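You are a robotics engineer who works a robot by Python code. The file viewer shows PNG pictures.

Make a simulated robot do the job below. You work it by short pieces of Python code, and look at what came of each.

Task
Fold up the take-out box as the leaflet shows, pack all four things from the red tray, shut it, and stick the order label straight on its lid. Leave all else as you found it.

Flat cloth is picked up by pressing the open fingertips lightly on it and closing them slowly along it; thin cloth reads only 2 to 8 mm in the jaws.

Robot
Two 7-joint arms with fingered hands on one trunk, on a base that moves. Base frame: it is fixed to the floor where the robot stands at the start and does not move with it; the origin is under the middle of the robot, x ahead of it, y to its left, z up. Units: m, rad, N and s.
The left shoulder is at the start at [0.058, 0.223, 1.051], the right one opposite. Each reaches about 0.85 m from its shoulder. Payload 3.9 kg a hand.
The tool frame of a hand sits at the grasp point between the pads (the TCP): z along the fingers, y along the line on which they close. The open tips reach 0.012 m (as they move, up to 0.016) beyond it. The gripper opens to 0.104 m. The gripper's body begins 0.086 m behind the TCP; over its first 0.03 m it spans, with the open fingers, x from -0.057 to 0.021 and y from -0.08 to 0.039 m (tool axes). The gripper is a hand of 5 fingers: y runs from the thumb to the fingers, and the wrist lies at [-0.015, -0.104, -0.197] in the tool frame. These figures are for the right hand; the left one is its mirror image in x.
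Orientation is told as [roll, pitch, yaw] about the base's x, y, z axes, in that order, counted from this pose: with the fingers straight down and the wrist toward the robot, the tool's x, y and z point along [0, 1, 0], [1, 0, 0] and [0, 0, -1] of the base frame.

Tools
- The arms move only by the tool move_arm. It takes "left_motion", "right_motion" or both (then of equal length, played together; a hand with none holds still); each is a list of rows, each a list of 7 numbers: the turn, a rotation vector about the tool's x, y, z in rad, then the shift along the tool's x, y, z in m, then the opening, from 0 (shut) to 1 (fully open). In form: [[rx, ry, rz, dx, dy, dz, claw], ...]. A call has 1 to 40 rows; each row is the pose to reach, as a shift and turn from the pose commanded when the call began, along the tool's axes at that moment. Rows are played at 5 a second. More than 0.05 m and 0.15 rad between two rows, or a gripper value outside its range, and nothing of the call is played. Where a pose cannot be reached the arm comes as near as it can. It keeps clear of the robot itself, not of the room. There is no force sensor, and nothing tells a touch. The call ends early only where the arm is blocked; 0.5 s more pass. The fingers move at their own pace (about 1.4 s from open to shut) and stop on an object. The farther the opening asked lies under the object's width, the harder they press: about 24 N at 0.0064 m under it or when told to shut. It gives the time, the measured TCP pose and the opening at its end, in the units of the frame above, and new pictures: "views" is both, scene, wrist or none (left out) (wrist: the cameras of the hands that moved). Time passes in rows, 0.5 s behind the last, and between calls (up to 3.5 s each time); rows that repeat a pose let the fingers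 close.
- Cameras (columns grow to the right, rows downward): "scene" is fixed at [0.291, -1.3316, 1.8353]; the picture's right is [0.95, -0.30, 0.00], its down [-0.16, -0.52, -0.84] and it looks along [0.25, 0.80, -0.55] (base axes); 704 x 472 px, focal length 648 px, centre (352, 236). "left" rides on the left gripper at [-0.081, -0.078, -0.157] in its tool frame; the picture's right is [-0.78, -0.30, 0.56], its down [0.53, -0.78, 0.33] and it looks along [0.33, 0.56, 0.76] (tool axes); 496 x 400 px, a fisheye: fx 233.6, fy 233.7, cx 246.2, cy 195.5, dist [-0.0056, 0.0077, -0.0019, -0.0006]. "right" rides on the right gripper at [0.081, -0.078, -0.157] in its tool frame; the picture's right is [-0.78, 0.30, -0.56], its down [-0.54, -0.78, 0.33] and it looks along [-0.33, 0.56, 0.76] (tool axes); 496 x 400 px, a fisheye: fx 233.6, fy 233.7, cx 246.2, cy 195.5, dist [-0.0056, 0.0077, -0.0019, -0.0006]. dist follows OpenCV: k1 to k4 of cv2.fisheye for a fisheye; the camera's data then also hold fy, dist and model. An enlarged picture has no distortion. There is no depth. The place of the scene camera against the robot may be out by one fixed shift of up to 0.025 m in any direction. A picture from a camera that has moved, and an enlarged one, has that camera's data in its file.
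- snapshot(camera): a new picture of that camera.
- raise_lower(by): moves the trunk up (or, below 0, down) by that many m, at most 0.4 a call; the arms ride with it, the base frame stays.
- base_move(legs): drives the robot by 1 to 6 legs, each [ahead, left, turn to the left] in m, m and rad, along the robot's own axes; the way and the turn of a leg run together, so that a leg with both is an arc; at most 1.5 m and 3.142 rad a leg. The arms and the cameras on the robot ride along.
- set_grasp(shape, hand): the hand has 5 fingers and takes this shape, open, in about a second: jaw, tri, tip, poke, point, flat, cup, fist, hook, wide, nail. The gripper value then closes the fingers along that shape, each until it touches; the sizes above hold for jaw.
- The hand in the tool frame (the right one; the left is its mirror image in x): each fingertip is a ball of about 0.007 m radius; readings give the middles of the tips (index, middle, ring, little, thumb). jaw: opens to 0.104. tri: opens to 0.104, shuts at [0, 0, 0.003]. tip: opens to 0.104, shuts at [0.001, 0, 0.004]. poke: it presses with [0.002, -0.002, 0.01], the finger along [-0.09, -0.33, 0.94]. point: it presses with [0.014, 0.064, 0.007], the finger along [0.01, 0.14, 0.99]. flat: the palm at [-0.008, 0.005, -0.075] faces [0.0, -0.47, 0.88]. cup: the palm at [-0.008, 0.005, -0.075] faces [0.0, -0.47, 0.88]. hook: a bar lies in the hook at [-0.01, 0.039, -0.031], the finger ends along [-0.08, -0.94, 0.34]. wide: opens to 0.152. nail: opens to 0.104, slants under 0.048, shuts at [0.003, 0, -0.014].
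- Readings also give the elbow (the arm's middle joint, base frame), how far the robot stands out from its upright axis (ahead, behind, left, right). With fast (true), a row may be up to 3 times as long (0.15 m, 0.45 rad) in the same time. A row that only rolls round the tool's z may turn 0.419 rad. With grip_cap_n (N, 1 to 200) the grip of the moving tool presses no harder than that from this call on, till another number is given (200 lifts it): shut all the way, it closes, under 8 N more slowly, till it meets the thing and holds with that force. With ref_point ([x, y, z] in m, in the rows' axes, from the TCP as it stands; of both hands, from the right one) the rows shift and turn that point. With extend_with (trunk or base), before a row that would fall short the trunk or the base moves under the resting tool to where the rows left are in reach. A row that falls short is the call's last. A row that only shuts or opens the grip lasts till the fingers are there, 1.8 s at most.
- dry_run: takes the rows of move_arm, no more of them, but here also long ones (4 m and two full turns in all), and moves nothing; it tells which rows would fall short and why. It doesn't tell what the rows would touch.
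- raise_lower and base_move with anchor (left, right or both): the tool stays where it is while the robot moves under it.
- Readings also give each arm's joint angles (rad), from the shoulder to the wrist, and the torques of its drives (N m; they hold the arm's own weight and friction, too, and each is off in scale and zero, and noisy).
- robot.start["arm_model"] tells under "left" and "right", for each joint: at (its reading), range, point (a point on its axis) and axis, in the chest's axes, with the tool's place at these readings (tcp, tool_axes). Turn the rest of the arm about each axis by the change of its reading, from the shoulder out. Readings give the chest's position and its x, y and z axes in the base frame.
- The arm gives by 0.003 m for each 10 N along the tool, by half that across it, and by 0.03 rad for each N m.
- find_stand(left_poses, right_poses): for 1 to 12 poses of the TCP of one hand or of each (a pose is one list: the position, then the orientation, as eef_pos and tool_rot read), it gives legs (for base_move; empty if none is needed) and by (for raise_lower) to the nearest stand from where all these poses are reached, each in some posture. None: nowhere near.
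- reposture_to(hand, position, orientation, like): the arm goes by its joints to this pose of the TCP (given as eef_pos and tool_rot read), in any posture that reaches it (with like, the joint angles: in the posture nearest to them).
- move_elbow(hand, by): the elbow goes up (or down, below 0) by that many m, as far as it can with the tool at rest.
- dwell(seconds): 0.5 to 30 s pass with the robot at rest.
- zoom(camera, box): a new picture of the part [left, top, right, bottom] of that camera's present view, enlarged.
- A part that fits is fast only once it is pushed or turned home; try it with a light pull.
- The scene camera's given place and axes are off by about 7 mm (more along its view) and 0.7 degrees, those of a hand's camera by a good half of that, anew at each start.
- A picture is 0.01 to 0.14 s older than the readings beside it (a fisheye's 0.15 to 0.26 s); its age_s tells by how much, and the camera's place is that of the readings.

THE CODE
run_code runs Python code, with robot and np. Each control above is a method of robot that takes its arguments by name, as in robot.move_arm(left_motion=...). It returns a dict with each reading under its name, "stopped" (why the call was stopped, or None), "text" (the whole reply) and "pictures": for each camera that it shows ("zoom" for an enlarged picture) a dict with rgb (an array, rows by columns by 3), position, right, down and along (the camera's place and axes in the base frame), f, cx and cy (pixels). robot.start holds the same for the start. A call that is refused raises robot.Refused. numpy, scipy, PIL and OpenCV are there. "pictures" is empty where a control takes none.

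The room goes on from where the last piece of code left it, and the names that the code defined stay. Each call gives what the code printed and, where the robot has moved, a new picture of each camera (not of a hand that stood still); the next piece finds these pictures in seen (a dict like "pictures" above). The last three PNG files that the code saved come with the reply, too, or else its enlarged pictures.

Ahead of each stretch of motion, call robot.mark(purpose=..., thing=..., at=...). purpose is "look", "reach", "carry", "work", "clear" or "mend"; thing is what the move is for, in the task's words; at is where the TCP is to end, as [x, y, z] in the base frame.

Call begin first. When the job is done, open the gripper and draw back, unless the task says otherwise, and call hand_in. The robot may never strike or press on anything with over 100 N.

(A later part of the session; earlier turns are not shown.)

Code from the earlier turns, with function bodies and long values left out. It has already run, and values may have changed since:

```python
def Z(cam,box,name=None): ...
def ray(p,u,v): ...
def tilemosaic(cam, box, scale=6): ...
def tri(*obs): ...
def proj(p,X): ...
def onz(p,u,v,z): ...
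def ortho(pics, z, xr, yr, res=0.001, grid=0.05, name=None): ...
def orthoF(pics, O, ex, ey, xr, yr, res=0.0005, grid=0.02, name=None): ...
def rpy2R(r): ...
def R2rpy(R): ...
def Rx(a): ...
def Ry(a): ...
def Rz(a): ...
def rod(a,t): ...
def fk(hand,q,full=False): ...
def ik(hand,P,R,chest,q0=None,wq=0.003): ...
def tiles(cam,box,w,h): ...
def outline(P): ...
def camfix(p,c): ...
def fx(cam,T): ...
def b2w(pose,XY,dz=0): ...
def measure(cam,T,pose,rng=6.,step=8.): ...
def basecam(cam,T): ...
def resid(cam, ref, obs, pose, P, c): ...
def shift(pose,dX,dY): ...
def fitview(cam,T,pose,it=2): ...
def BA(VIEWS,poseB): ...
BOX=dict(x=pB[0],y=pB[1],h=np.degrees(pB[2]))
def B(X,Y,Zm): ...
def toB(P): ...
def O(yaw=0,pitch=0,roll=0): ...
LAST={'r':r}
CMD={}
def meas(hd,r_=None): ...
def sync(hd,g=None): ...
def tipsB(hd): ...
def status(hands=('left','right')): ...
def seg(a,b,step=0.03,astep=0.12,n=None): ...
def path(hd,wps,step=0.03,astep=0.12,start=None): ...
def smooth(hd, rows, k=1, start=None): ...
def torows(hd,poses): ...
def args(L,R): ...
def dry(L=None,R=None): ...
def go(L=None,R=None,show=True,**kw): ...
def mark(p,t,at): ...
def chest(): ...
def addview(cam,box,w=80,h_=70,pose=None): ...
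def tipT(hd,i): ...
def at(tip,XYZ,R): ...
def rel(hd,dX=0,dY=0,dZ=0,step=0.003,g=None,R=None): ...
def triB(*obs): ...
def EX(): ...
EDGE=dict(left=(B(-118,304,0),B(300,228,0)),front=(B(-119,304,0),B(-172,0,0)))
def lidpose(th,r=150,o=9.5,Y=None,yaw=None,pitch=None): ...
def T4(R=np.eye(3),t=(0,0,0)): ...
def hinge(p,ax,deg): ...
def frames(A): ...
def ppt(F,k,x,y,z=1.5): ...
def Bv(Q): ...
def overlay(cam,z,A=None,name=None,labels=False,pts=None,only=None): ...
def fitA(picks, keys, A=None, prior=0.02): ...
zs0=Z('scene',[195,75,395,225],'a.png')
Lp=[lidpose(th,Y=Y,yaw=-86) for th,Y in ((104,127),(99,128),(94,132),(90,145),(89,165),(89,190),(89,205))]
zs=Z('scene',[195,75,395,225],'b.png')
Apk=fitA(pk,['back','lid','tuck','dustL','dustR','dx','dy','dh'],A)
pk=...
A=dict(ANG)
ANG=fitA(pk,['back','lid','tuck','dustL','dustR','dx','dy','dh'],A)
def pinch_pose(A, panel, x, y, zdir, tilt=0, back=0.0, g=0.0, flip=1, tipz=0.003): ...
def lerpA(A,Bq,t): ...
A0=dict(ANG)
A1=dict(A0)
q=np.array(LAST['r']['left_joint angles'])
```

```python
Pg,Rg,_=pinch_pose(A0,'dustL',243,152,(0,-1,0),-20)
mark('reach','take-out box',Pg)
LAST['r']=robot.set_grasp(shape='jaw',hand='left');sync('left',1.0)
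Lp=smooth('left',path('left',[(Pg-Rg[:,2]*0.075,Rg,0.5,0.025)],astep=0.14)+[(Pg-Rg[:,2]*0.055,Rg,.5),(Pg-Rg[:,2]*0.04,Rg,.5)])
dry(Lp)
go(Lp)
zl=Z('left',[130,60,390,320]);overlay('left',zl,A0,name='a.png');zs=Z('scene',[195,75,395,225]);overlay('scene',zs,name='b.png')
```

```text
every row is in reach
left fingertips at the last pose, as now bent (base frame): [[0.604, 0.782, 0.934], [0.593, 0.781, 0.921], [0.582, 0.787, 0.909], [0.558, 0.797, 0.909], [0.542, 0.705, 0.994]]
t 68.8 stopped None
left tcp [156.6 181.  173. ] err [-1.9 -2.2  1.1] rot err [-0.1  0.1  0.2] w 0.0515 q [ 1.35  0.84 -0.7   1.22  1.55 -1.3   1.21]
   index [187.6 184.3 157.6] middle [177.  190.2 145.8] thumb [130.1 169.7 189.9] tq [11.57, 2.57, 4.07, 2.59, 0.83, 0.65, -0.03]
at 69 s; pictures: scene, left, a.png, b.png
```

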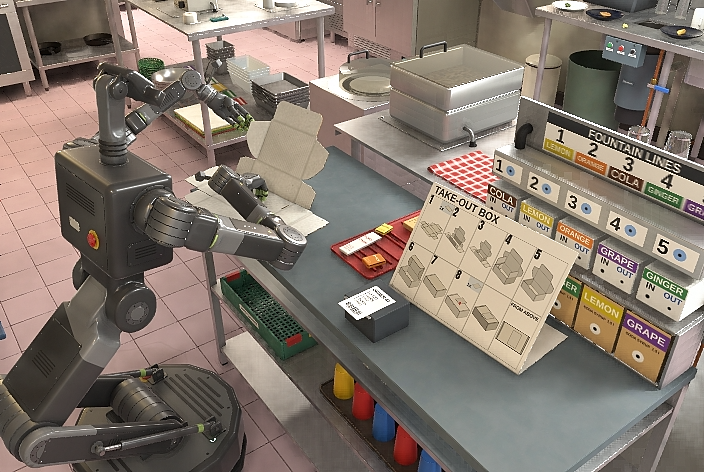

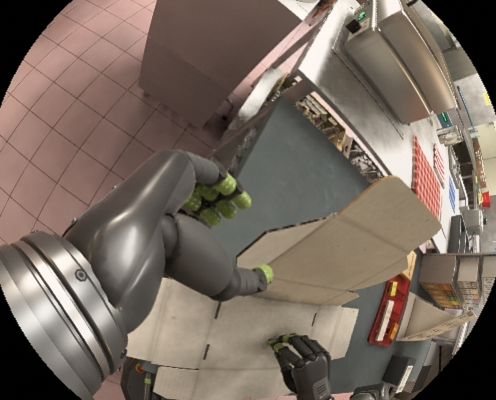

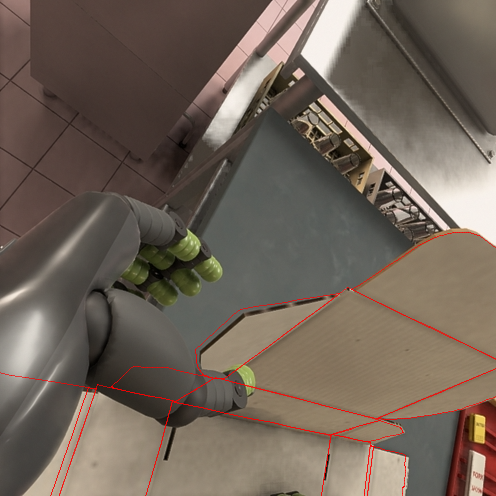

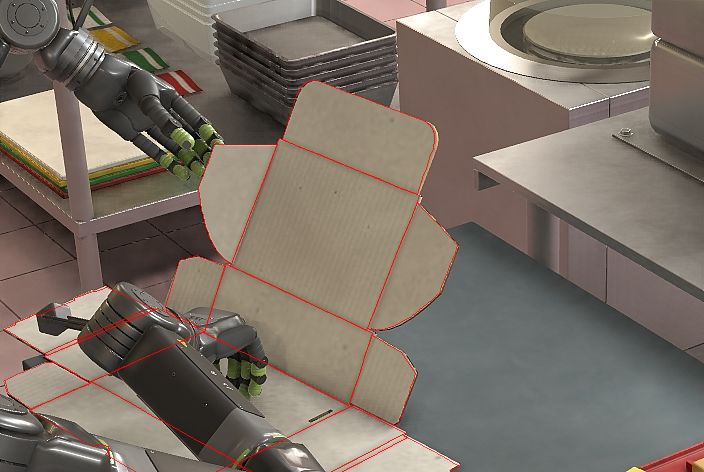

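```python
Lp=[(Pg-Rg[:,2]*d,Rg,g) for d,g in ((0.028,.45),(0.014,.35),(0.004,.28),(0,.2),(0,0.))]
mark('reach','take-out box',Pg)
go(Lp,grip_cap_n=12)
Lp=[pinch_pose(lerpA(A0,A1,t),'dustL',243,152,(0,-1,0),-20) for t in np.linspace(0,0.75,11)[1:]]
mark('work','take-out box',Lp[-1][0])
go(Lp);status(['right'])
At=lerpA(A0,A1,.75)
zl=Z('left',[130,100,420,390]);overlay('left',zl,At,name='a.png');zs=Z('scene',[195,75,395,225]);overlay('scene',zs,At,name='b.png')
```

```text
t 71.7 stopped None
left tcp [159.8 145.7 154.4] err [ 0.8 -1.7  0.2] rot err [-0.1  0.   0. ] w 0.0 q [ 1.33  0.81 -0.75  1.28  1.52 -1.22  1.28]
   index [167.1 140.5 155.3] middle [157.2 147.8 142.6] thumb [153.1 142.1 156.7] tq [11.76, 2.75, 4.41, 2.76, 0.85, 0.69, 0.07]
t 74.3 stopped None
left tcp [101.1 149.6 169.5] err [-0.3 -1.2  9.1] rot err [ 0.2 -1.1  0.4] w 0.0 q [ 1.18  0.77 -0.5   1.11  1.96 -1.37  0.54]
   index [104.2 143.  172.8] middle [102.3 149.  157.3] thumb [ 91.5 149.3 172.9] tq [5.59, 2.11, -0.97, 2.3, -1.3, -1.62, -0.29]
t 74.3 stopped None
right tcp [-14.1 -12.9  13.2] err [0.9 2.1 3.2] rot err [ 0.3 -0.3 -0.2] w 0.0 q [ 1.16  0.25 -1.28  1.95  0.21 -1.42  1.08]
   index [-11.2  -5.5  10.8] middle [ -9.  -23.8  11.7] thumb [-12.4 -15.5  13.7] tq [8.73, -0.58, 2.43, 1.31, 0.81, 0.17, 0.06]
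at 74 s; pictures: scene, left, a.png, b.png
```

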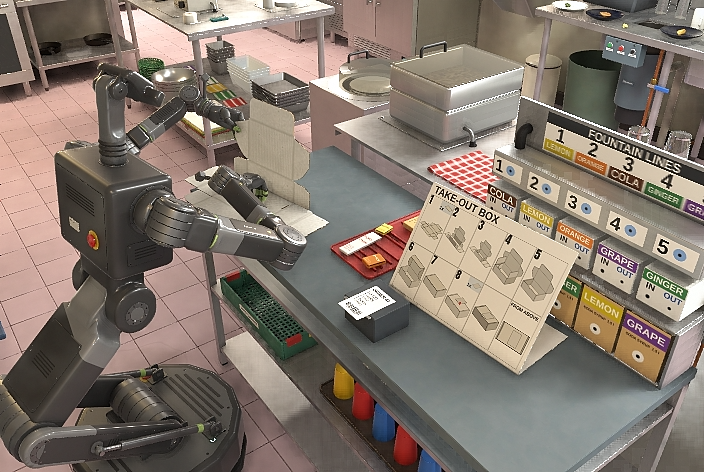

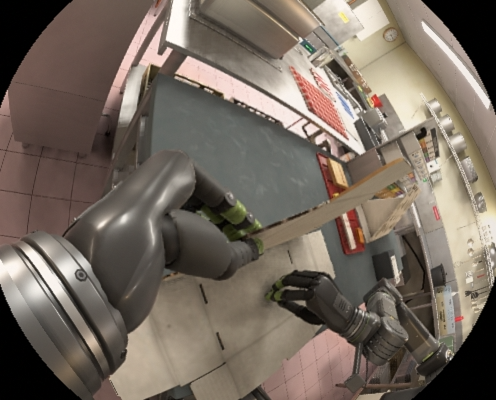

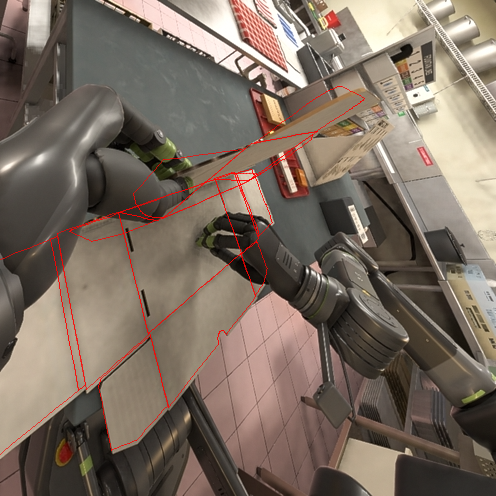

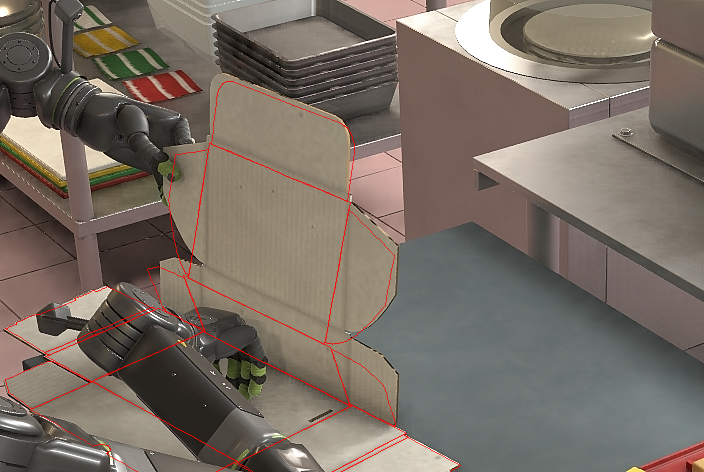

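```python
zs=Z('scene',[225,90,325,215],'a.png');z2=Z('scene',[275,150,335,215],'b.png');zl=Z('left',[225,140,425,290],'c.png')
```

```text
at 74 s; pictures: a.png, b.png, c.png
```

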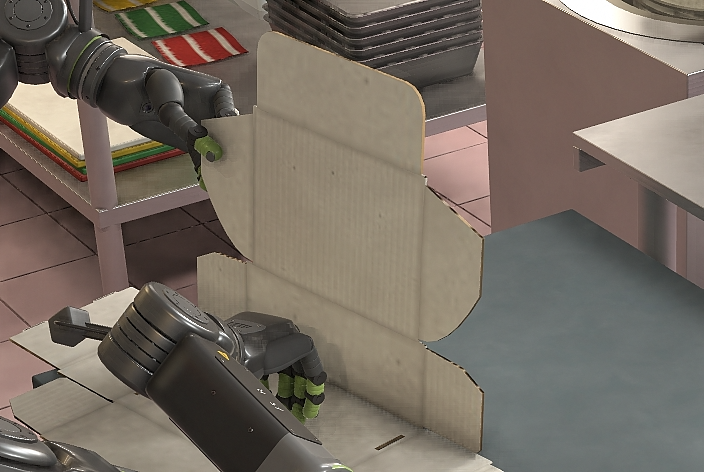

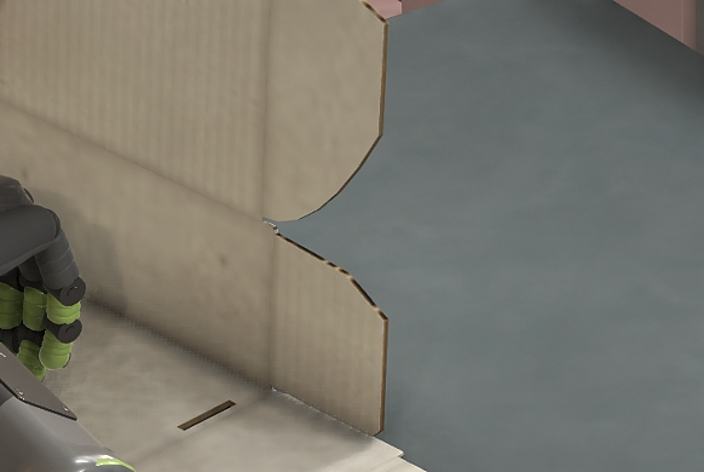

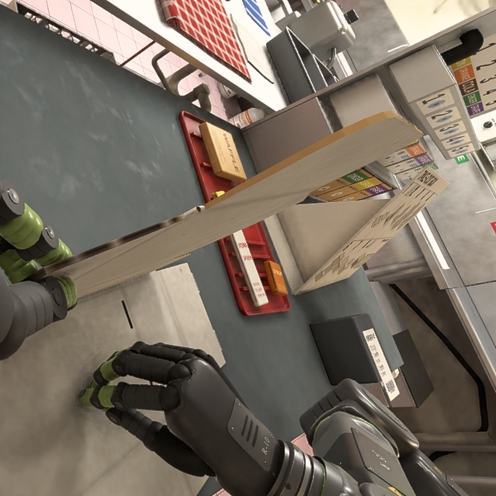

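```python
pk=[('scene',zs,u,v,k,x,y) for u,v,k,x,y in [(480,452,'ebR',79,-183),(483,392,'ebR',134,-185),(427,346,'back',152.7,-115),(425,176,'lid',298,-106.5),(254,106,'lid',298,106.5),(202,121,'dustL',266.8,176.2),(482,238,'dustR',266.8,-176.2),(480,297,'dustR',216.5,-176.2),(135,287,'inL',68.4,279.4),(11,339,'inL',-68.4,279.4),(197,257,'ebL',134,185),(272,31,'tuck',368.7,81),(245,261,'back',152.7,115)]]
pk+=[('left',zl,198,208,'lid',298,106.5),('left',zl,125,313,'floor',39,-111.8),('left',zl,188,264,'inR',68.4,-279.4),('left',zl,227,366,'inR',-68.4,-279.4)]
A=dict(ANG);A.update(back=90,lid=-8,dustL=-5)
An=fitA(pk,['back','lid','tuck','dustL','dustR','dx','dy','dh'],A)
overlay('scene',zs,An,name='a.png');overlay('left',zl,An,name='b.png')
print(toB(pinch_pose(An,'dustL',243,152,(0,-1,0),-20)[0]))
```

```text
{'back': np.float64(85.4), 'lid': np.float64(-2.1), 'tuck': np.float64(2.4), 'dustL': np.float64(2.3), 'dustR': np.float64(-0.3), 'dx': np.float64(1.7), 'dy': np.float64(2.1), 'dh': np.float64(-2.5)} res [1.1 1.9 2.  0.8 1.  1.2 0.9 0.5 1.8 0.9 2.  1.8 2.8 0.7 1.7 6.7 7.3]
[ 98.75450237 152.8211855  170.02266721]
at 74 s; pictures: a.png, b.png
```

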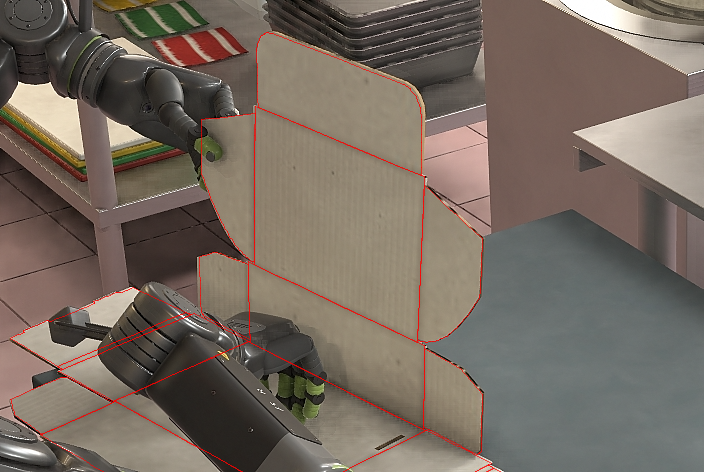

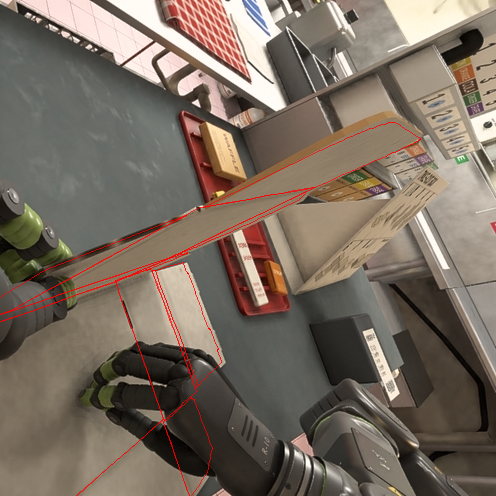

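```python
Ab=dict(An);Ab.update(lid=1,dustL=3,dx=2,dy=0.5)
def hp(th,g=0.,back=0.):
    A=dict(Ab);A['back']=th;return pinch_pose(A,'dustL',243,152,(0,-1,0),-20,back=back,g=g)
Lp=path('left',[hp(86)[:3]],step=0.006,astep=0.1)+[hp(t) for t in (91,97,103,108,113,116,118,118)]
mark('work','take-out box',Lp[-1][0])
go(Lp)
zs0=Z('scene',[215,90,335,215],'a.png')
Lp=[hp(t) for t in (114,108,102,96,91,88)]+[hp(88,0.55),hp(88,0.55)]
go(Lp)
zs=Z('scene',[215,90,335,215],'b.png')
```

```text
t 77.1 stopped None
left tcp [ -0.3 154.  148.6] err [-0.9 -1.4 -0.9] rot err [-0.  -0.   0.2] w 0.0 q [ 0.22  0.84  0.12  1.92  2.06 -0.64 -0.04]
   index [  2.3 147.7 154.9] middle [ 10.5 155.5 142.8] thumb [ -7.  151.5 143.7] tq [5.71, 8.62, 3.15, 2.86, 0.64, 0.11, -0.03]
t 80.2 stopped None
left tcp [ 85.  151.6 171.4] err [-0.8 -0.2  0.6] rot err [ 0.3  0.1 -0.4] w 0.0569 q [ 0.87  0.99 -0.42  1.61  1.85 -0.84  0.66]
   index [121.2 145.5 175.1] middle [120.9 150.9 158.9] thumb [ 48.9 149.5 170.7] tq [9.41, 6.68, 4.74, 2.69, 0.94, 0.72, 0.0]
at 80 s; pictures: scene, left, a.png, b.png
```

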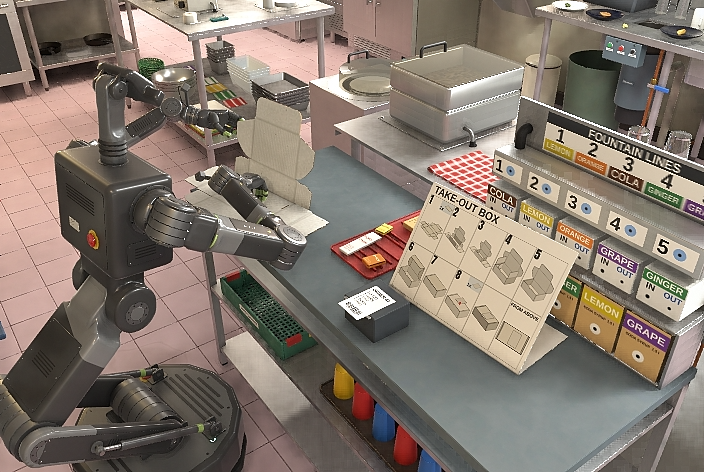

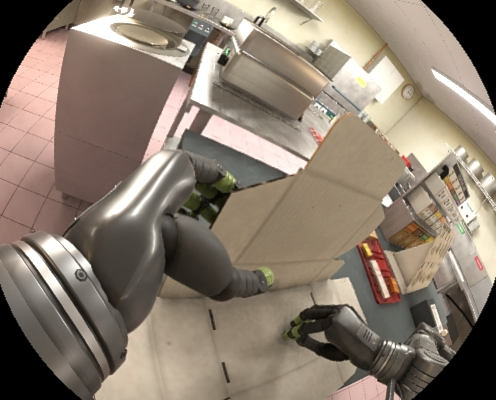

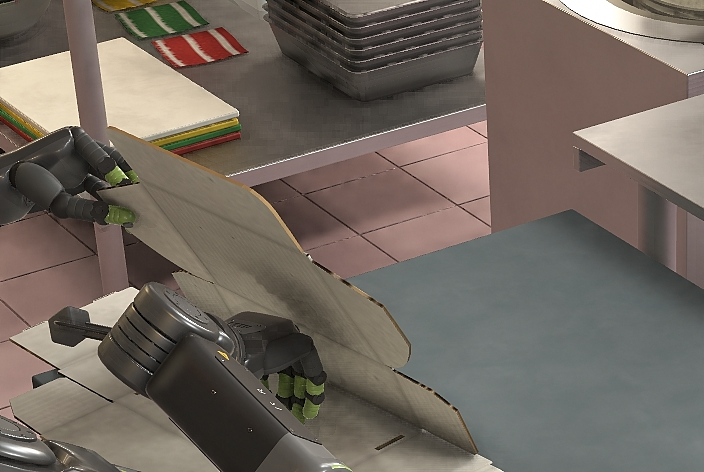

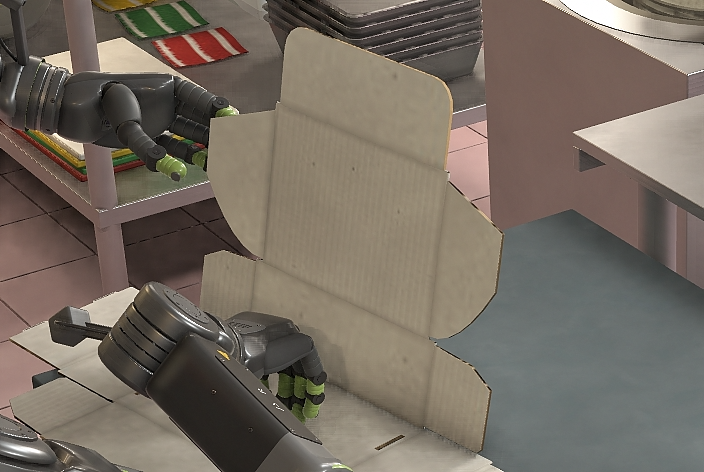

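```python
pk=[('scene',zs0,u,v,k,x,y) for u,v,k,x,y in [(476,453,'ebR',79,-183),(451,408,'ebR',134,-185),(392,369,'back',152.7,-115),(305,254,'lid',298,-106.5),(381,308,'dustR',266.8,-176.2),(407,347,'dustR',216.5,-176.2),(135,287,'inL',68.4,279.4),(11,339,'inL',-68.4,279.4),(172,274,'ebL',134,185),(97,191,'dustL',266.8,176.2)]]
A=dict(An);A.update(back=115)
Apk=fitA(pk,['back','lid','dustL','dustR'],A)
pk=[('scene',zs,u,v,k,x,y) for u,v,k,x,y in [(480,452,'ebR',79,-183),(490,391,'ebR',134,-185),(434,341,'back',152.7,-115),(448,172,'lid',298,-106.5),(277,103,'lid',298,106.5),(210,119,'dustL',266.8,176.2),(207,173,'dustL',216.5,176.2),(502,234,'dustR',266.8,-176.2),(495,291,'dustR',216.5,-176.2),(135,287,'inL',68.4,279.4),(11,339,'inL',-68.4,279.4),(204,255,'ebL',134,185),(298,27,'tuck',368.7,81),(254,260,'back',152.7,115)]]
A=dict(An);A.update(back=78)
ANG=fitA(pk,['back','lid','tuck','dustL','dustR'],A)
overlay('scene',zs,name='a.png');zl=Z('left',[160,140,280,260],'b.png');status()
```

```text
{'back': np.float64(114.8), 'lid': np.float64(4.3), 'dustL': np.float64(12.0), 'dustR': np.float64(0.8)} res [1.6 5.9 1.8 1.1 0.7 1.1 1.8 0.9 1.4 0.5]
{'back': np.float64(78.2), 'lid': np.float64(-0.6), 'tuck': np.float64(5.1), 'dustL': np.float64(13.0), 'dustR': np.float64(-1.1)} res [0.7 1.3 2.  1.3 0.8 1.3 0.8 0.5 2.1 1.8 0.9 1.7 1.8 2.5]
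t 80.2 stopped None
left tcp [ 85.  151.6 171.4] err [-0.8 -0.2  0.6] rot err [ 0.3  0.1 -0.4] w 0.0569 q [ 0.87  0.99 -0.42  1.61  1.85 -0.84  0.66]
   index [121.2 145.5 175.1] middle [120.9 150.9 158.9] thumb [ 48.9 149.5 170.7] tq [9.41, 6.68, 4.74, 2.69, 0.94, 0.72, 0.0]
right tcp [-14.  -12.8  13.1] err [1.  2.2 3.1] rot err [ 0.2 -0.2 -0.2] w 0.0 q [ 1.15  0.25 -1.28  1.95  0.21 -1.42  1.08]
   index [-11.   -5.4  10.7] middle [ -8.9 -23.6  11.6] thumb [-12.2 -13.3  13.6] tq [8.44, -0.66, 2.6, 0.92, 0.7, 0.12, 0.05]
at 80 s; pictures: a.png, b.png
```

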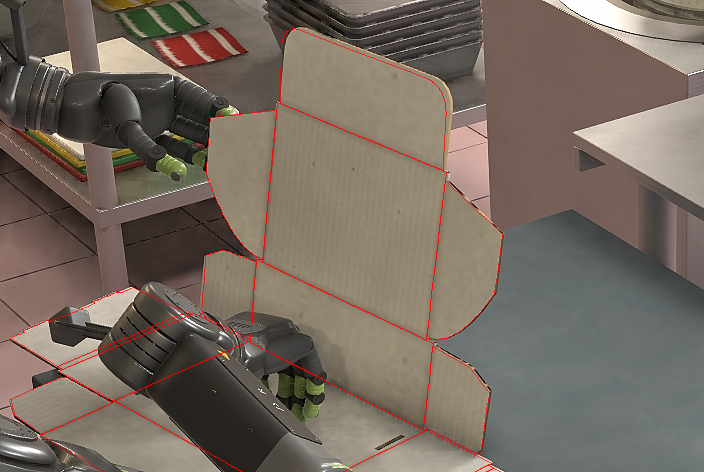

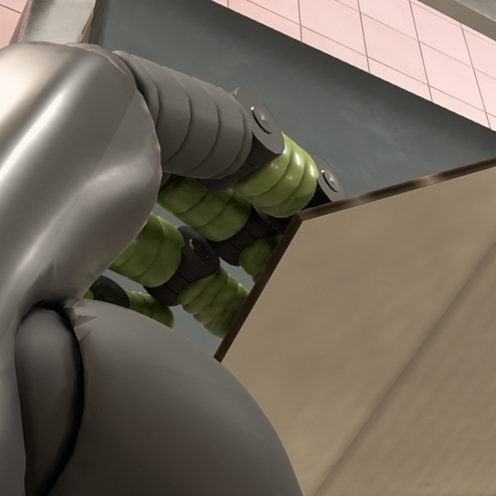

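```python
Lp=[hp(84,0.35),hp(84,0.0)]
Rp=path('right',[(B(-38,-15,10),O(14,-28),None,0.012)])
mark('work','take-out box',hp(126)[0])
go(Lp,Rp,show=False)
Lp=[hp(t) for t in (89,96,103,110,116,121,124,126,126)]
go(Lp);status(['right'])
zs0=Z('scene',[215,90,335,215],'a.png')
Lp=[hp(t) for t in (122,116,109,102,96,91,88)]+[hp(88,0.7),hp(88,0.7)]
go(Lp)
zs=Z('scene',[215,90,335,215],'b.png')
```

```text
t 83.8 stopped None
left tcp [-20.1 154.2 137.9] err [-0.9 -2.1  1.3] rot err [-0.  -0.2  0.1] w 0.0026 q [ 0.14  0.7   0.21  1.94  2.13 -0.71 -0.29]
   index [-15.5 149.7 147.1] middle [ -8.5 154.5 131.6] thumb [-24.5 152.6 132.9] tq [4.8, 7.11, 3.14, 3.86, 0.98, 0.14, 0.09]
t 83.8 stopped None
right tcp [-37.9 -12.9  12.9] err [0.1 2.1 2.9] rot err [ 0.3 -0.5  0.3] w 0.0 q [ 1.07  0.26 -1.38  2.06 -0.11 -1.47  1.22]
   index [-34.2  -5.6  11.5] middle [-31.9 -23.4  10.8] thumb [-35.6 -14.   13.9] tq [8.46, -0.34, 3.07, 1.36, 0.52, -0.17, -0.05]
t 87.0 stopped None
left tcp [ 84.3 149.6 170.8] err [-1.5 -2.2  0. ] rot err [ 0.1 -0.2 -0.2] w 0.0705 q [ 0.88  1.01 -0.45  1.63  1.87 -0.81  0.66]
   index [127.1 144.1 173.9] middle [127.3 150.1 158.4] thumb [ 39.7 146.4 170.9] tq [9.15, 6.51, 4.72, 2.51, 0.88, 0.72, -0.01]
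at 87 s; pictures: scene, right, left, a.png, b.png
```

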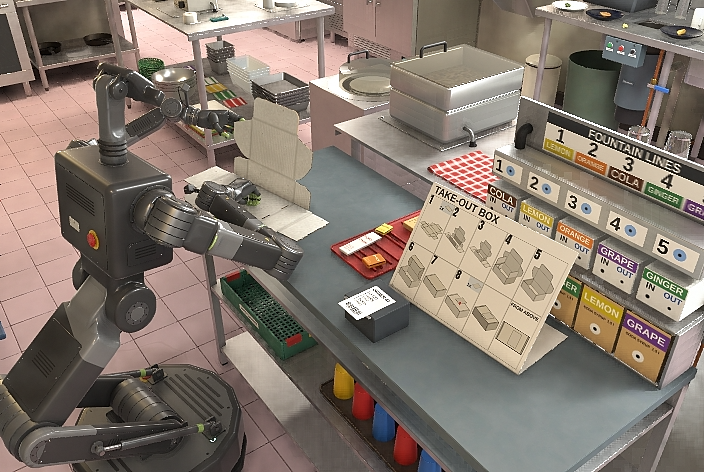

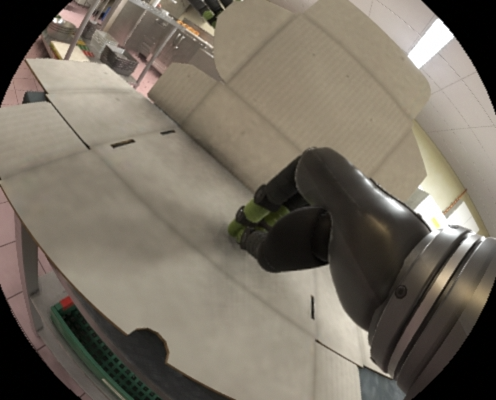

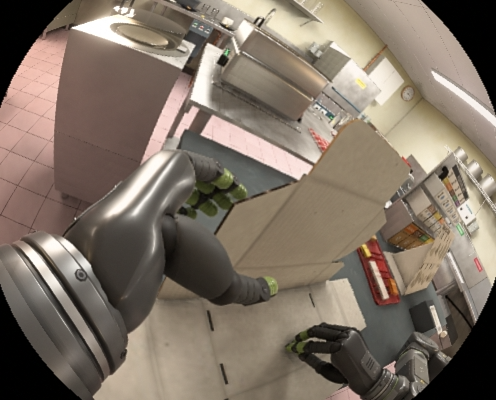

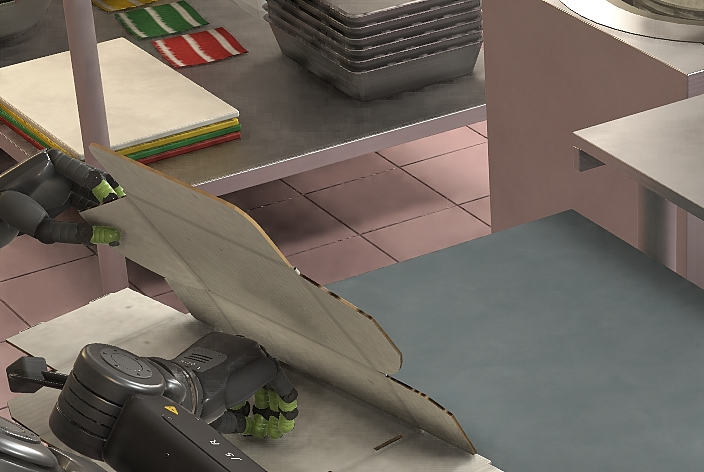

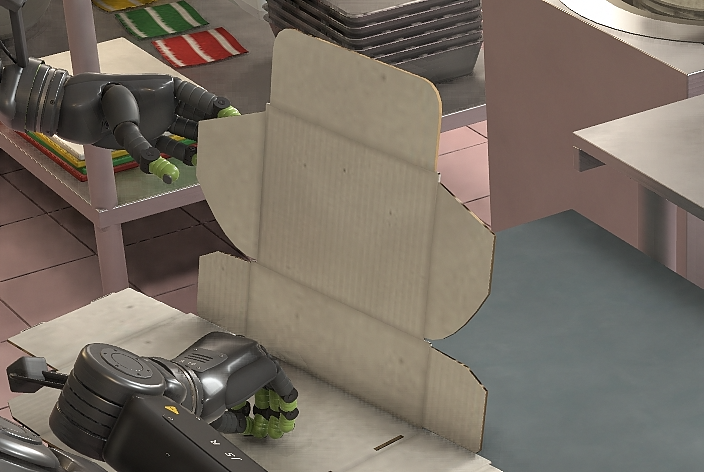

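```python
pk=[('scene',zs0,u,v,k,x,y) for u,v,k,x,y in [(475,454,'ebR',79,-183),(446,413,'ebR',134,-185),(385,374,'back',152.7,-115),(294,268,'lid',298,-106.5),(371,321,'dustR',266.8,-176.2),(399,356,'dustR',216.5,-176.2),(128,288,'inL',68.4,279.4),(6,341,'inL',-68.4,279.4),(79,212,'dustL',266.8,176.2)]]
A=dict(An);A.update(back=120)
Apk=fitA(pk,['back','lid','dustL','dustR','dx','dy','dh'],A)
pk=[('scene',zs,u,v,k,x,y) for u,v,k,x,y in [(479,453,'ebR',79,-183),(485,391,'ebR',134,-185),(430,343,'back',152.7,-115),(438,174,'lid',298,-106.5),(267,104,'lid',298,106.5),(199,121,'dustL',266.8,176.2),(197,176,'dustL',216.5,176.2),(493,236,'dustR',266.8,-176.2),(488,293,'dustR',216.5,-176.2),(128,288,'inL',68.4,279.4),(6,341,'inL',-68.4,279.4),(199,257,'ebL',134,185),(286,28,'tuck',368.7,81),(249,261,'back',152.7,115)]]
zr=Z('right',[0,0,330,330]);zl=Z('left',[150,100,420,400])
A=dict(An);A.update(back=82)
ANG=fitA(pk,['back','lid','tuck','dustL','dustR','dx','dy','dh'],A)
overlay('scene',zs,name='a.png');overlay('right',zr,name='b.png');overlay('left',zl,name='c.png')
```

```text
{'back': np.float64(118.2), 'lid': np.float64(4.4), 'dustL': np.float64(20.5), 'dustR': np.float64(1.5), 'dx': np.float64(-0.3), 'dy': np.float64(3.4), 'dh': np.float64(-1.9)} res [0.2 5.1 0.7 0.6 0.7 0.4 0.9 1.1 0.3]
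{'back': np.float64(80.4), 'lid': np.float64(-1.1), 'tuck': np.float64(4.3), 'dustL': np.float64(13.8), 'dustR': np.float64(0.8), 'dx': np.float64(-0.3), 'dy': np.float64(2.5), 'dh': np.float64(-1.8)} res [0.6 1.3 1.  0.9 0.6 0.8 0.8 1.  1.1 1.4 0.6 0.3 2.  1. ]
at 87 s; pictures: a.png, b.png, c.png
```

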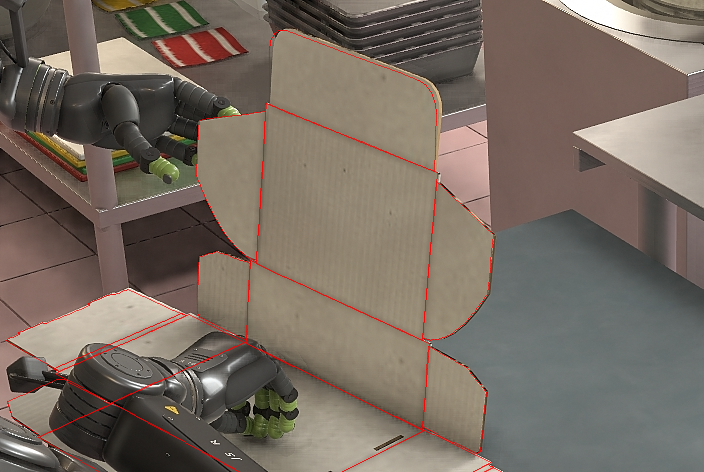

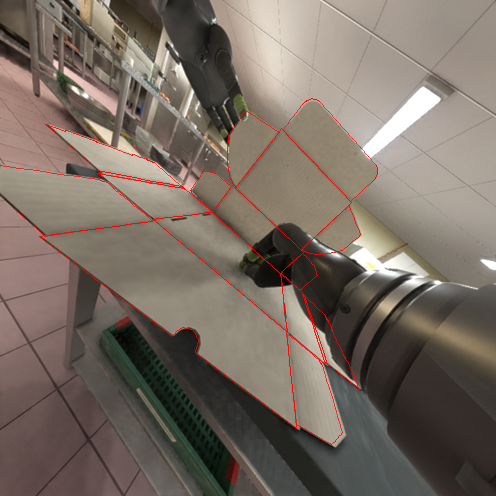

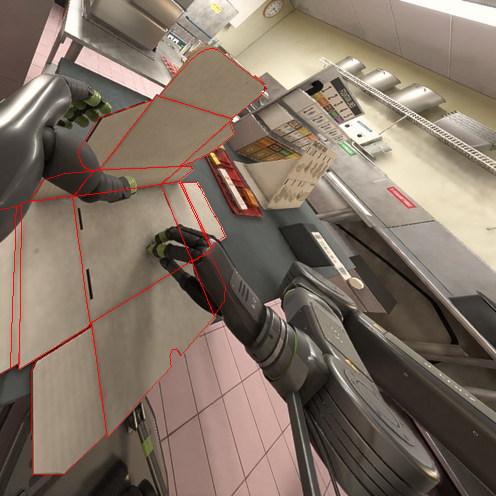

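```python
def absorb():
    global ANG
    w=B(ANG['dx'],ANG['dy'],0);BOX.update(x=w[0],y=w[1],h=BOX['h']+ANG['dh']);ANG.update(dx=0.,dy=0.,dh=0.)
ANG['dy']=1.0;ANG['ry']=0.;absorb()
for k,v in EDGE.items():print(k,toB(v[0]).round(0),toB(v[1]).round(0))
thJ=np.array([0.0,-0.0592,0.0029])
def frontpose(th,r=57,o=9.5,Y=80):
    t=np.radians(th);R=O(np.interp(th,[0,120],[-42,-36]),np.interp(th,[0,50,120],[-52,-46,-42]))
    return (at(thJ,(-74.3-r*np.cos(t)-o*np.sin(t),Y,1.5+r*np.sin(t)-o*np.cos(t)),R),R,1.0)
R0f=frontpose(0)[1];P,R,_=CMD['left']
Lp=path('left',[(P-R[:,2]*0.06,R,0.8,0.03),(at(thJ,(-165,150,45),R0f),R0f,1.0,0.035),(at(thJ,(-163,103,-22),R0f),R0f,1.0,0.025)],astep=0.14)
Lp=smooth('left',Lp)
Lp+=path('left',[(at(thJ,(-136,80,-22),R0f),R0f,1.0,0.012)],start=Lp[-1])
RR=O(12,-4)
Rp=smooth('right',path('right',[(B(-34,-18,26),None,None,0.01),(B(20,-58,26),RR,None,0.02)]))
Rp+=path('right',[(B(22,-60,17),RR,None,0.01),(B(22,-60,11),RR,None,0.003)],start=Rp[-1])
print(len(Lp));dry(Lp,Rp)
for p in Lp[::2]:print(toB(p[0]+p[1]@thJ).round(0),toB(p[0]+p[1]@[0,0.06,0]).round(0),toB(p[0]+p[1]@[0.015,-0.104,-0.197]).round(0),toB(p[0]+p[1]@[-0.081,-0.078,-0.157]).round(0))
```

```text
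left [-89. 214.   0.] [326. 123.   0.]
front [-90. 214.   0.] [-153.  -88.    0.]
19
every row is in reach
left fingertips at the last pose, as now bent (base frame): [[0.434, 0.487, 0.848], [0.437, 0.503, 0.848], [0.439, 0.519, 0.85], [0.43, 0.537, 0.858], [0.381, 0.504, 0.779]]
right fingertips at the last pose, as now bent (base frame): [[0.578, 0.476, 0.794], [0.589, 0.461, 0.795], [0.601, 0.451, 0.797], [0.611, 0.44, 0.81], [0.582, 0.468, 0.798]]
[ 21. 176. 181.] [140. 184. 180.] [-30. 367. 237.] [  1. 298. 313.]
[ -1. 197. 175.] [117. 203. 187.] [-57. 384. 239.] [-36. 309. 312.]
[-42. 184. 142.] [ 71. 183. 181.] [-110.  361.  221.] [-106.  274.  284.]
[-80. 173. 111.] [ 21. 162. 173.] [-164.  338.  199.] [-174.  243.  247.]
[-115.  163.   82.] [-31. 139. 162.] [-216.  316.  175.] [-238.  215.  203.]
[-149.  154.   56.] [-85. 115. 149.] [-268.  295.  147.] [-295.  192.  154.]
[-164.  138.   28.] [-112.   91.  124.] [-292.  273.  116.] [-321.  170.  112.]
[-164.  115.   -5.] [-111.   67.   90.] [-291.  250.   83.] [-320.  147.   78.]
[-154.   95.  -22.] [-101.   48.   74.] [-282.  230.   66.] [-310.  127.   62.]
[-136.   80.  -22.] [-83.  32.  74.] [-264.  215.   66.] [-292.  112.   62.]
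at 87 s; pictures: scene
```

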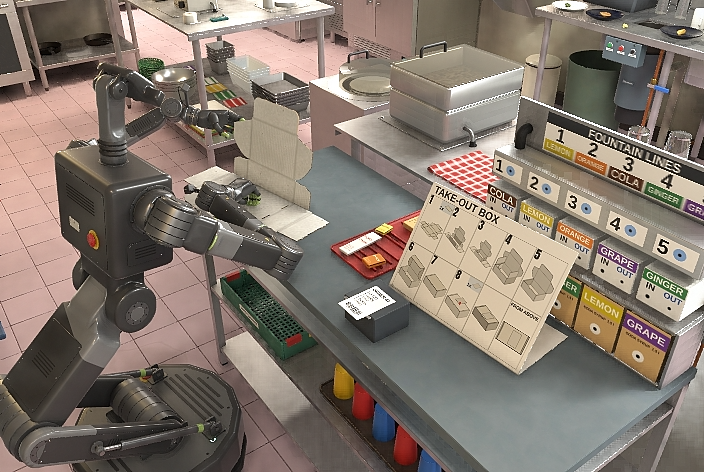

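```python
def frontpose(th,r=57,o=9.5,Y=92):
    t=np.radians(th);R=O(np.interp(th,[0,120],[-30,-22]),np.interp(th,[0,50,120],[-50,-46,-42]))
    return (at(thJ,(-74.3-r*np.cos(t)-o*np.sin(t),Y,1.5+r*np.sin(t)-o*np.cos(t)),R),R,1.0)
R0f=frontpose(0)[1];P,R,_=CMD['left']
Lp=path('left',[(P-R[:,2]*0.06,R,0.8,0.03),(at(thJ,(-172,140,45),R0f),R0f,1.0,0.035),(at(thJ,(-172,112,-22),R0f),R0f,1.0,0.025)],astep=0.14)
Lp=smooth('left',Lp)
Lp+=path('left',[(at(thJ,(-134,92,-22),R0f),R0f,1.0,0.012)],start=Lp[-1])
RR=O(10,-4)
Rp=smooth('right',path('right',[(B(-34,-20,26),None,None,0.01),(B(20,-68,26),RR,None,0.02)]))
Rp+=path('right',[(B(22,-70,17),RR,None,0.01),(B(22,-70,11),RR,None,0.003)],start=Rp[-1])
t=dry(Lp+[frontpose(a) for a in range(0,126,10)],Rp)
if t.startswith('every'):
    mark('reach','take-out box',Lp[-1][0])
    go(Lp,Rp)
    zl=Z('left',[150,100,450,400]);overlay('left',zl,name='a.png');zr=Z('right',[0,60,330,390]);overlay('right',zr,name='b.png')
```

```text
left hand would fall short: row 11, 12, 13, 14, 15, 22, 23, 24, 25, 26, 27, 28 (row 11: joint 4 at its end (1 is at the shoulder); short by 0.018 m and 0.087 rad; another posture of the arm reaches the last pose; with extend_with the robot looks for a place from which the rows are in reach)
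left fingertips at the last pose, as now bent (base frame): [[0.514, 0.563, 0.913], [0.511, 0.58, 0.913], [0.507, 0.595, 0.916], [0.495, 0.608, 0.926], [0.447, 0.559, 0.855]]
right fingertips at the last pose, as now bent (base frame): [[0.584, 0.467, 0.794], [0.594, 0.452, 0.795], [0.605, 0.442, 0.797], [0.615, 0.431, 0.81], [0.587, 0.46, 0.798]]
at 87 s; pictures: scene
```

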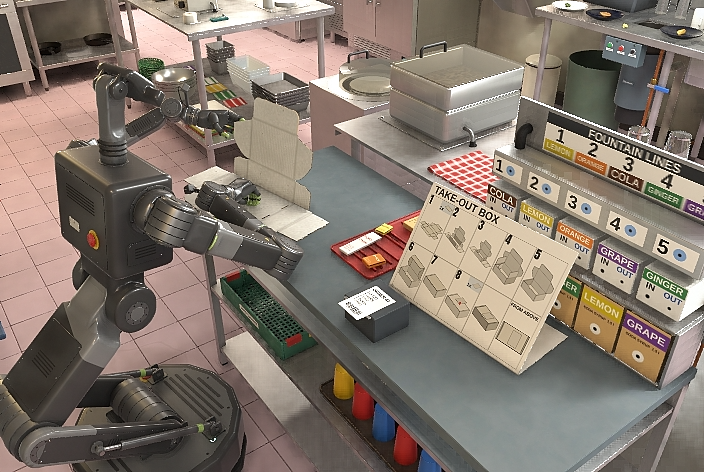

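```python
def frontpose(th,r=57,o=9.5,Y=100):
    t=np.radians(th);R=O(np.interp(th,[0,60,120],[-44,-46,-40]),np.interp(th,[0,50,120],[-50,-46,-42]))
    return (at(thJ,(-74.3-r*np.cos(t)-o*np.sin(t),Y,1.5+r*np.sin(t)-o*np.cos(t)),R),R,1.0)
R0f=frontpose(0)[1];P,R,_=CMD['left']
Lp=path('left',[(P-R[:,2]*0.06,R,0.8,0.03),(at(thJ,(-170,150,45),R0f),R0f,1.0,0.035),(at(thJ,(-170,125,-22),R0f),R0f,1.0,0.025)],astep=0.14)
Lp=smooth('left',Lp)
Lp+=path('left',[(at(thJ,(-133,100,-22),R0f),R0f,1.0,0.012)],start=Lp[-1])
RR=O(10,-4)
Rp=smooth('right',path('right',[(B(-34,-20,26),None,None,0.01),(B(20,-72,26),RR,None,0.02)]))
Rp+=path('right',[(B(22,-74,17),RR,None,0.01),(B(22,-74,11),RR,None,0.003)],start=Rp[-1])
t=dry(Lp+[frontpose(a) for a in range(0,126,10)],Rp)
if t.startswith('every'):
    mark('reach','take-out box',Lp[-1][0])
    go(Lp,Rp)
    zl=Z('left',[150,100,450,400]);overlay('left',zl,name='a.png');zr=Z('right',[0,60,330,390]);overlay('right',zr,name='b.png')
```

```text
every row is in reach
left fingertips at the last pose, as now bent (base frame): [[0.507, 0.546, 0.913], [0.51, 0.562, 0.913], [0.512, 0.578, 0.916], [0.504, 0.595, 0.926], [0.443, 0.563, 0.855]]
right fingertips at the last pose, as now bent (base frame): [[0.586, 0.464, 0.794], [0.596, 0.449, 0.795], [0.607, 0.439, 0.797], [0.617, 0.427, 0.81], [0.589, 0.456, 0.798]]
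t 91.3 stopped None
left tcp [-109.2   73.8   25.9] err [-2.  -1.3  0.6] rot err [ 0.1 -0.2 -0. ] w 0.0968 q [-0.24  0.65  0.09  2.34  1.51 -0.45 -0.83]
   index [-85.3  42.   67.6] middle [-72.5  53.6  68.3] thumb [-138.2  100.6  -22.3] tq [3.17, 4.05, 1.92, 4.84, 0.73, 1.06, 0.03]
right tcp [ 25.5 -72.4  14.7] err [3.5 1.6 3.7] rot err [ 0.3 -0.5  0.1] w 0.0 q [ 1.22  0.26 -1.13  1.78  0.47 -1.55  1.  ]
   index [ 28.8 -65.7  11.2] middle [ 29.6 -83.6  11.4] thumb [ 26.4 -74.8  15.7] tq [9.28, 0.28, 2.95, 1.31, 0.61, -0.31, -0.12]
at 92 s; pictures: scene, right, left, a.png, b.png
```

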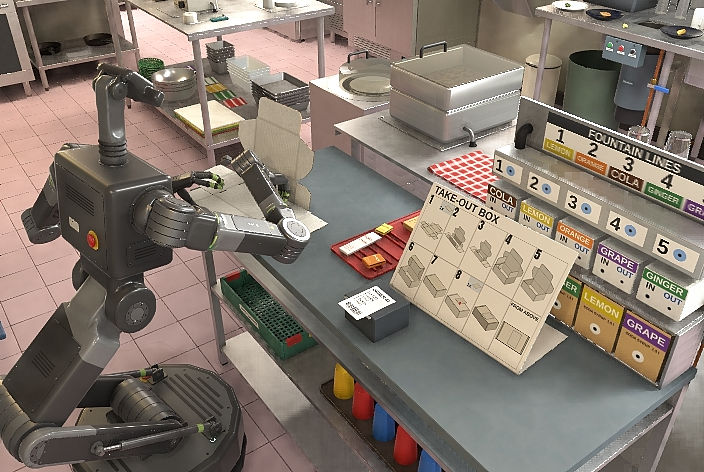

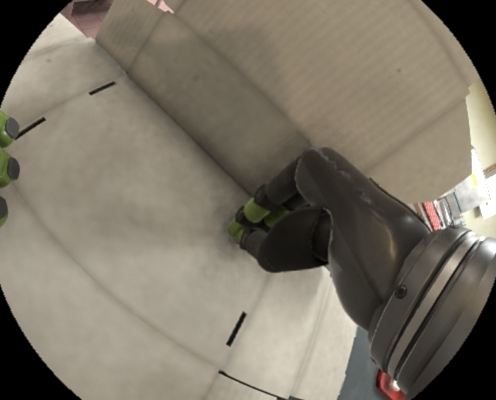

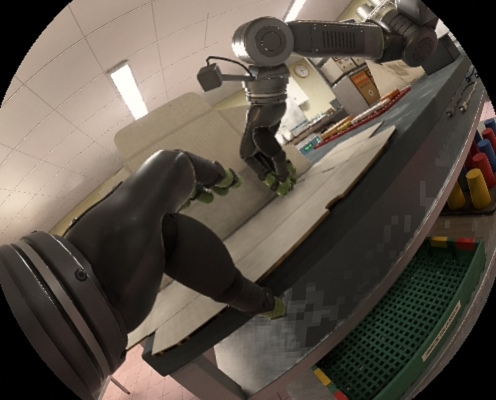

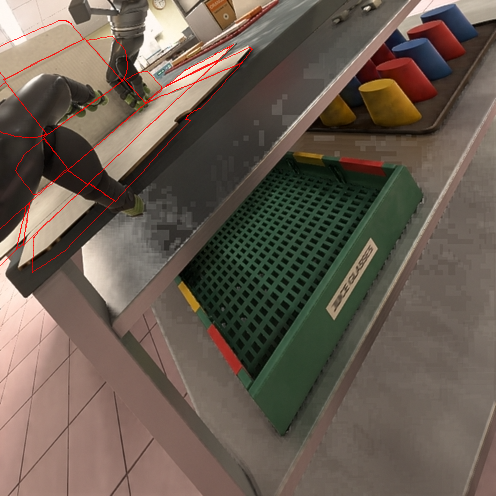

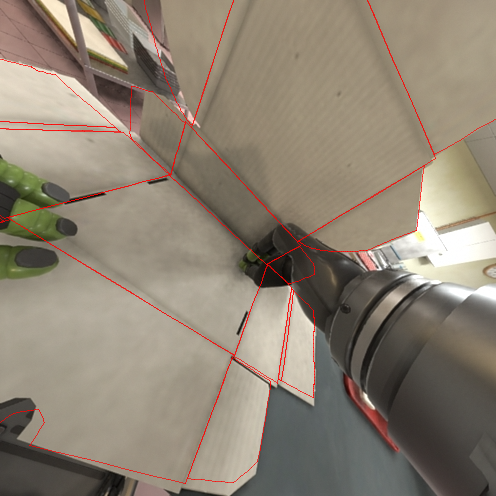

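```python
Lp=[frontpose(a,r=np.interp(a,[0,30],[59,57])) for a in (-5,3,12,22,33,45,57,69,81,92,102,110,116,120,122,122)]
mark('work','take-out box',Lp[-1][0])
go(Lp);status(['right'])
zr0=Z('right',[0,60,330,390],'a.png');zl0=Z('left',[150,100,450,400],'b.png')
Lp=[frontpose(a) for a in (116,106,94,82,72,66)]
mark('clear','take-out box',Lp[-1][0])
go(Lp)
zr=Z('right',[0,60,330,390],'c.png')
```

```text
t 95.2 stopped None
left tcp [-22.2  71.6  97.3] err [-2.3 -1.3  0.6] rot err [0.1 0.1 0. ] w 0.0941 q [ 0.3   0.68 -0.05  2.28  1.   -0.82 -0.1 ]
   index [  8.1  38.  132.9] middle [ 20.2  50.4 133.5] thumb [-55.9  99.7  56.9] tq [6.88, 3.86, 2.25, 3.51, 0.46, 1.58, 0.1]
t 95.2 stopped None
right tcp [ 26.4 -73.3  13.3] err [4.4 0.7 2.3] rot err [ 0.5 -0.4 -0. ] w 0.0 q [ 1.22  0.27 -1.13  1.78  0.47 -1.55  1.  ]
   index [ 30.7 -66.6   8.7] middle [ 30.4 -84.5  10. ] thumb [ 28.8 -73.5  13.1] tq [9.71, -0.55, 2.65, 1.42, 0.97, -0.26, -0.16]
t 98.5 stopped None
left tcp [-78.4  67.7  94.5] err [-0.2 -4.   0.8] rot err [ 0.  -0.1 -0.2] w 0.1029 q [ 0.07  0.74  0.07  2.39  1.22 -0.69 -0.28]
   index [-53.   32.8 132.6] middle [-39.8  44.1 133.3] thumb [-106.7   96.3   51.5] tq [3.79, 6.0, 2.81, 3.57, 0.64, 0.98, 0.03]
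at 98 s; pictures: scene, left, a.png, b.png, c.png
```

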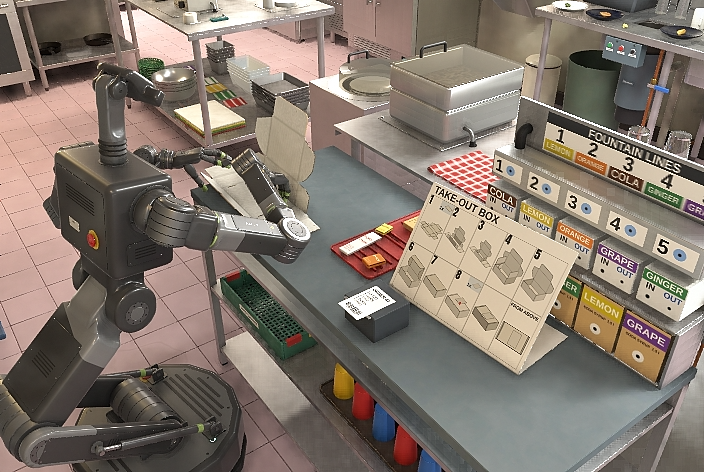

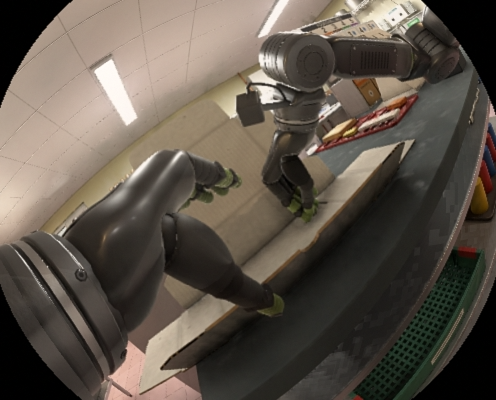

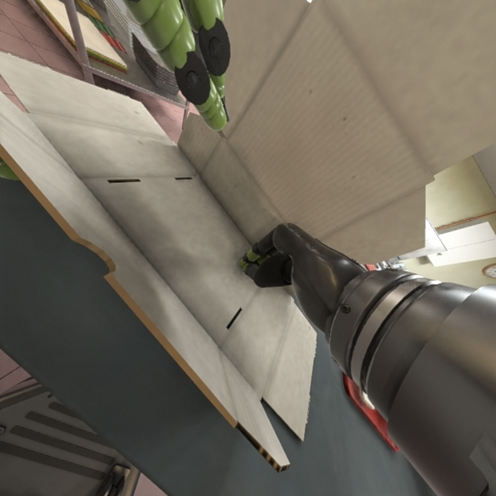

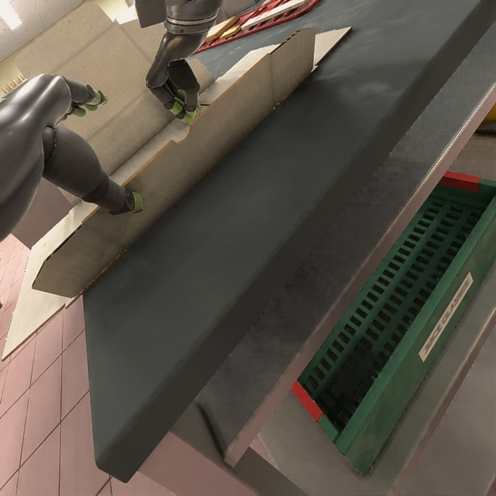

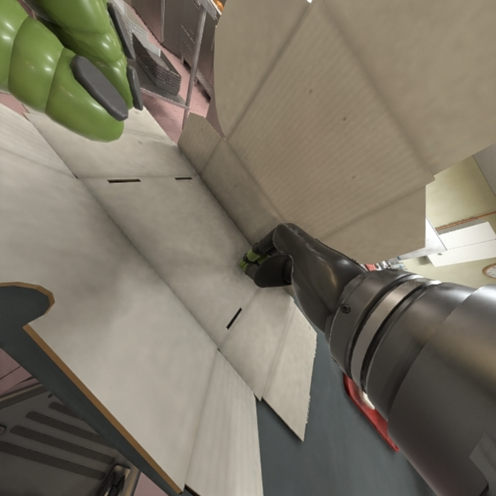

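```python
zl=Z('left',[130,100,430,400],'a.png');zs=Z('scene',[185,85,345,245],'b.png')
pk=[('right',zr,u,v,k,x,y) for u,v,k,x,y in [(108,182,'floor',-54,111.8),(140,180.5,'floor',-23.5,111.8),(175,179,'floor',23.5,111.8),(191,178,'floor',54,111.8),(227,328,'floor',-54,-111.8),(241,309,'floor',-23.5,-111.8),(304,441,'inR',-68.4,-279.4),(24,325,'front',-152.3,-10.6),(184,488,'front',-152.3,-115),(311,2,'lid',298,106.5),(433,175,'lid',298,-106.5),(190,113,'ebL',134,185)]]
A=dict(ANG);A.update(front=60,dh=-15)
ANG=fitA(pk,['front','back','dx','dy','dh'],A)
pk0=[('right',zr0,u,v,k,x,y) for u,v,k,x,y in [(106,275,'front',-152.3,-10.6),(237,424,'front',-152.3,-115),(288,463,'efR',-134,-185)]]
fitA(pk0,['front'],ANG)
overlay('right',zr,name='c.png');overlay('left',zl,name='a.png');overlay('scene',zs,name='b.png')
```

```text
{'front': np.float64(46.8), 'back': np.float64(76.1), 'dx': np.float64(26.8), 'dy': np.float64(5.9), 'dh': np.float64(-13.8)} res [1.3 1.4 2.  2.  1.4 2.4 4.6 1.2 1.3 4.1 3.7 1. ]
{'front': np.float64(70.8)} res [0.5 1.5 0.9]
at 98 s; pictures: c.png, a.png, b.png
```

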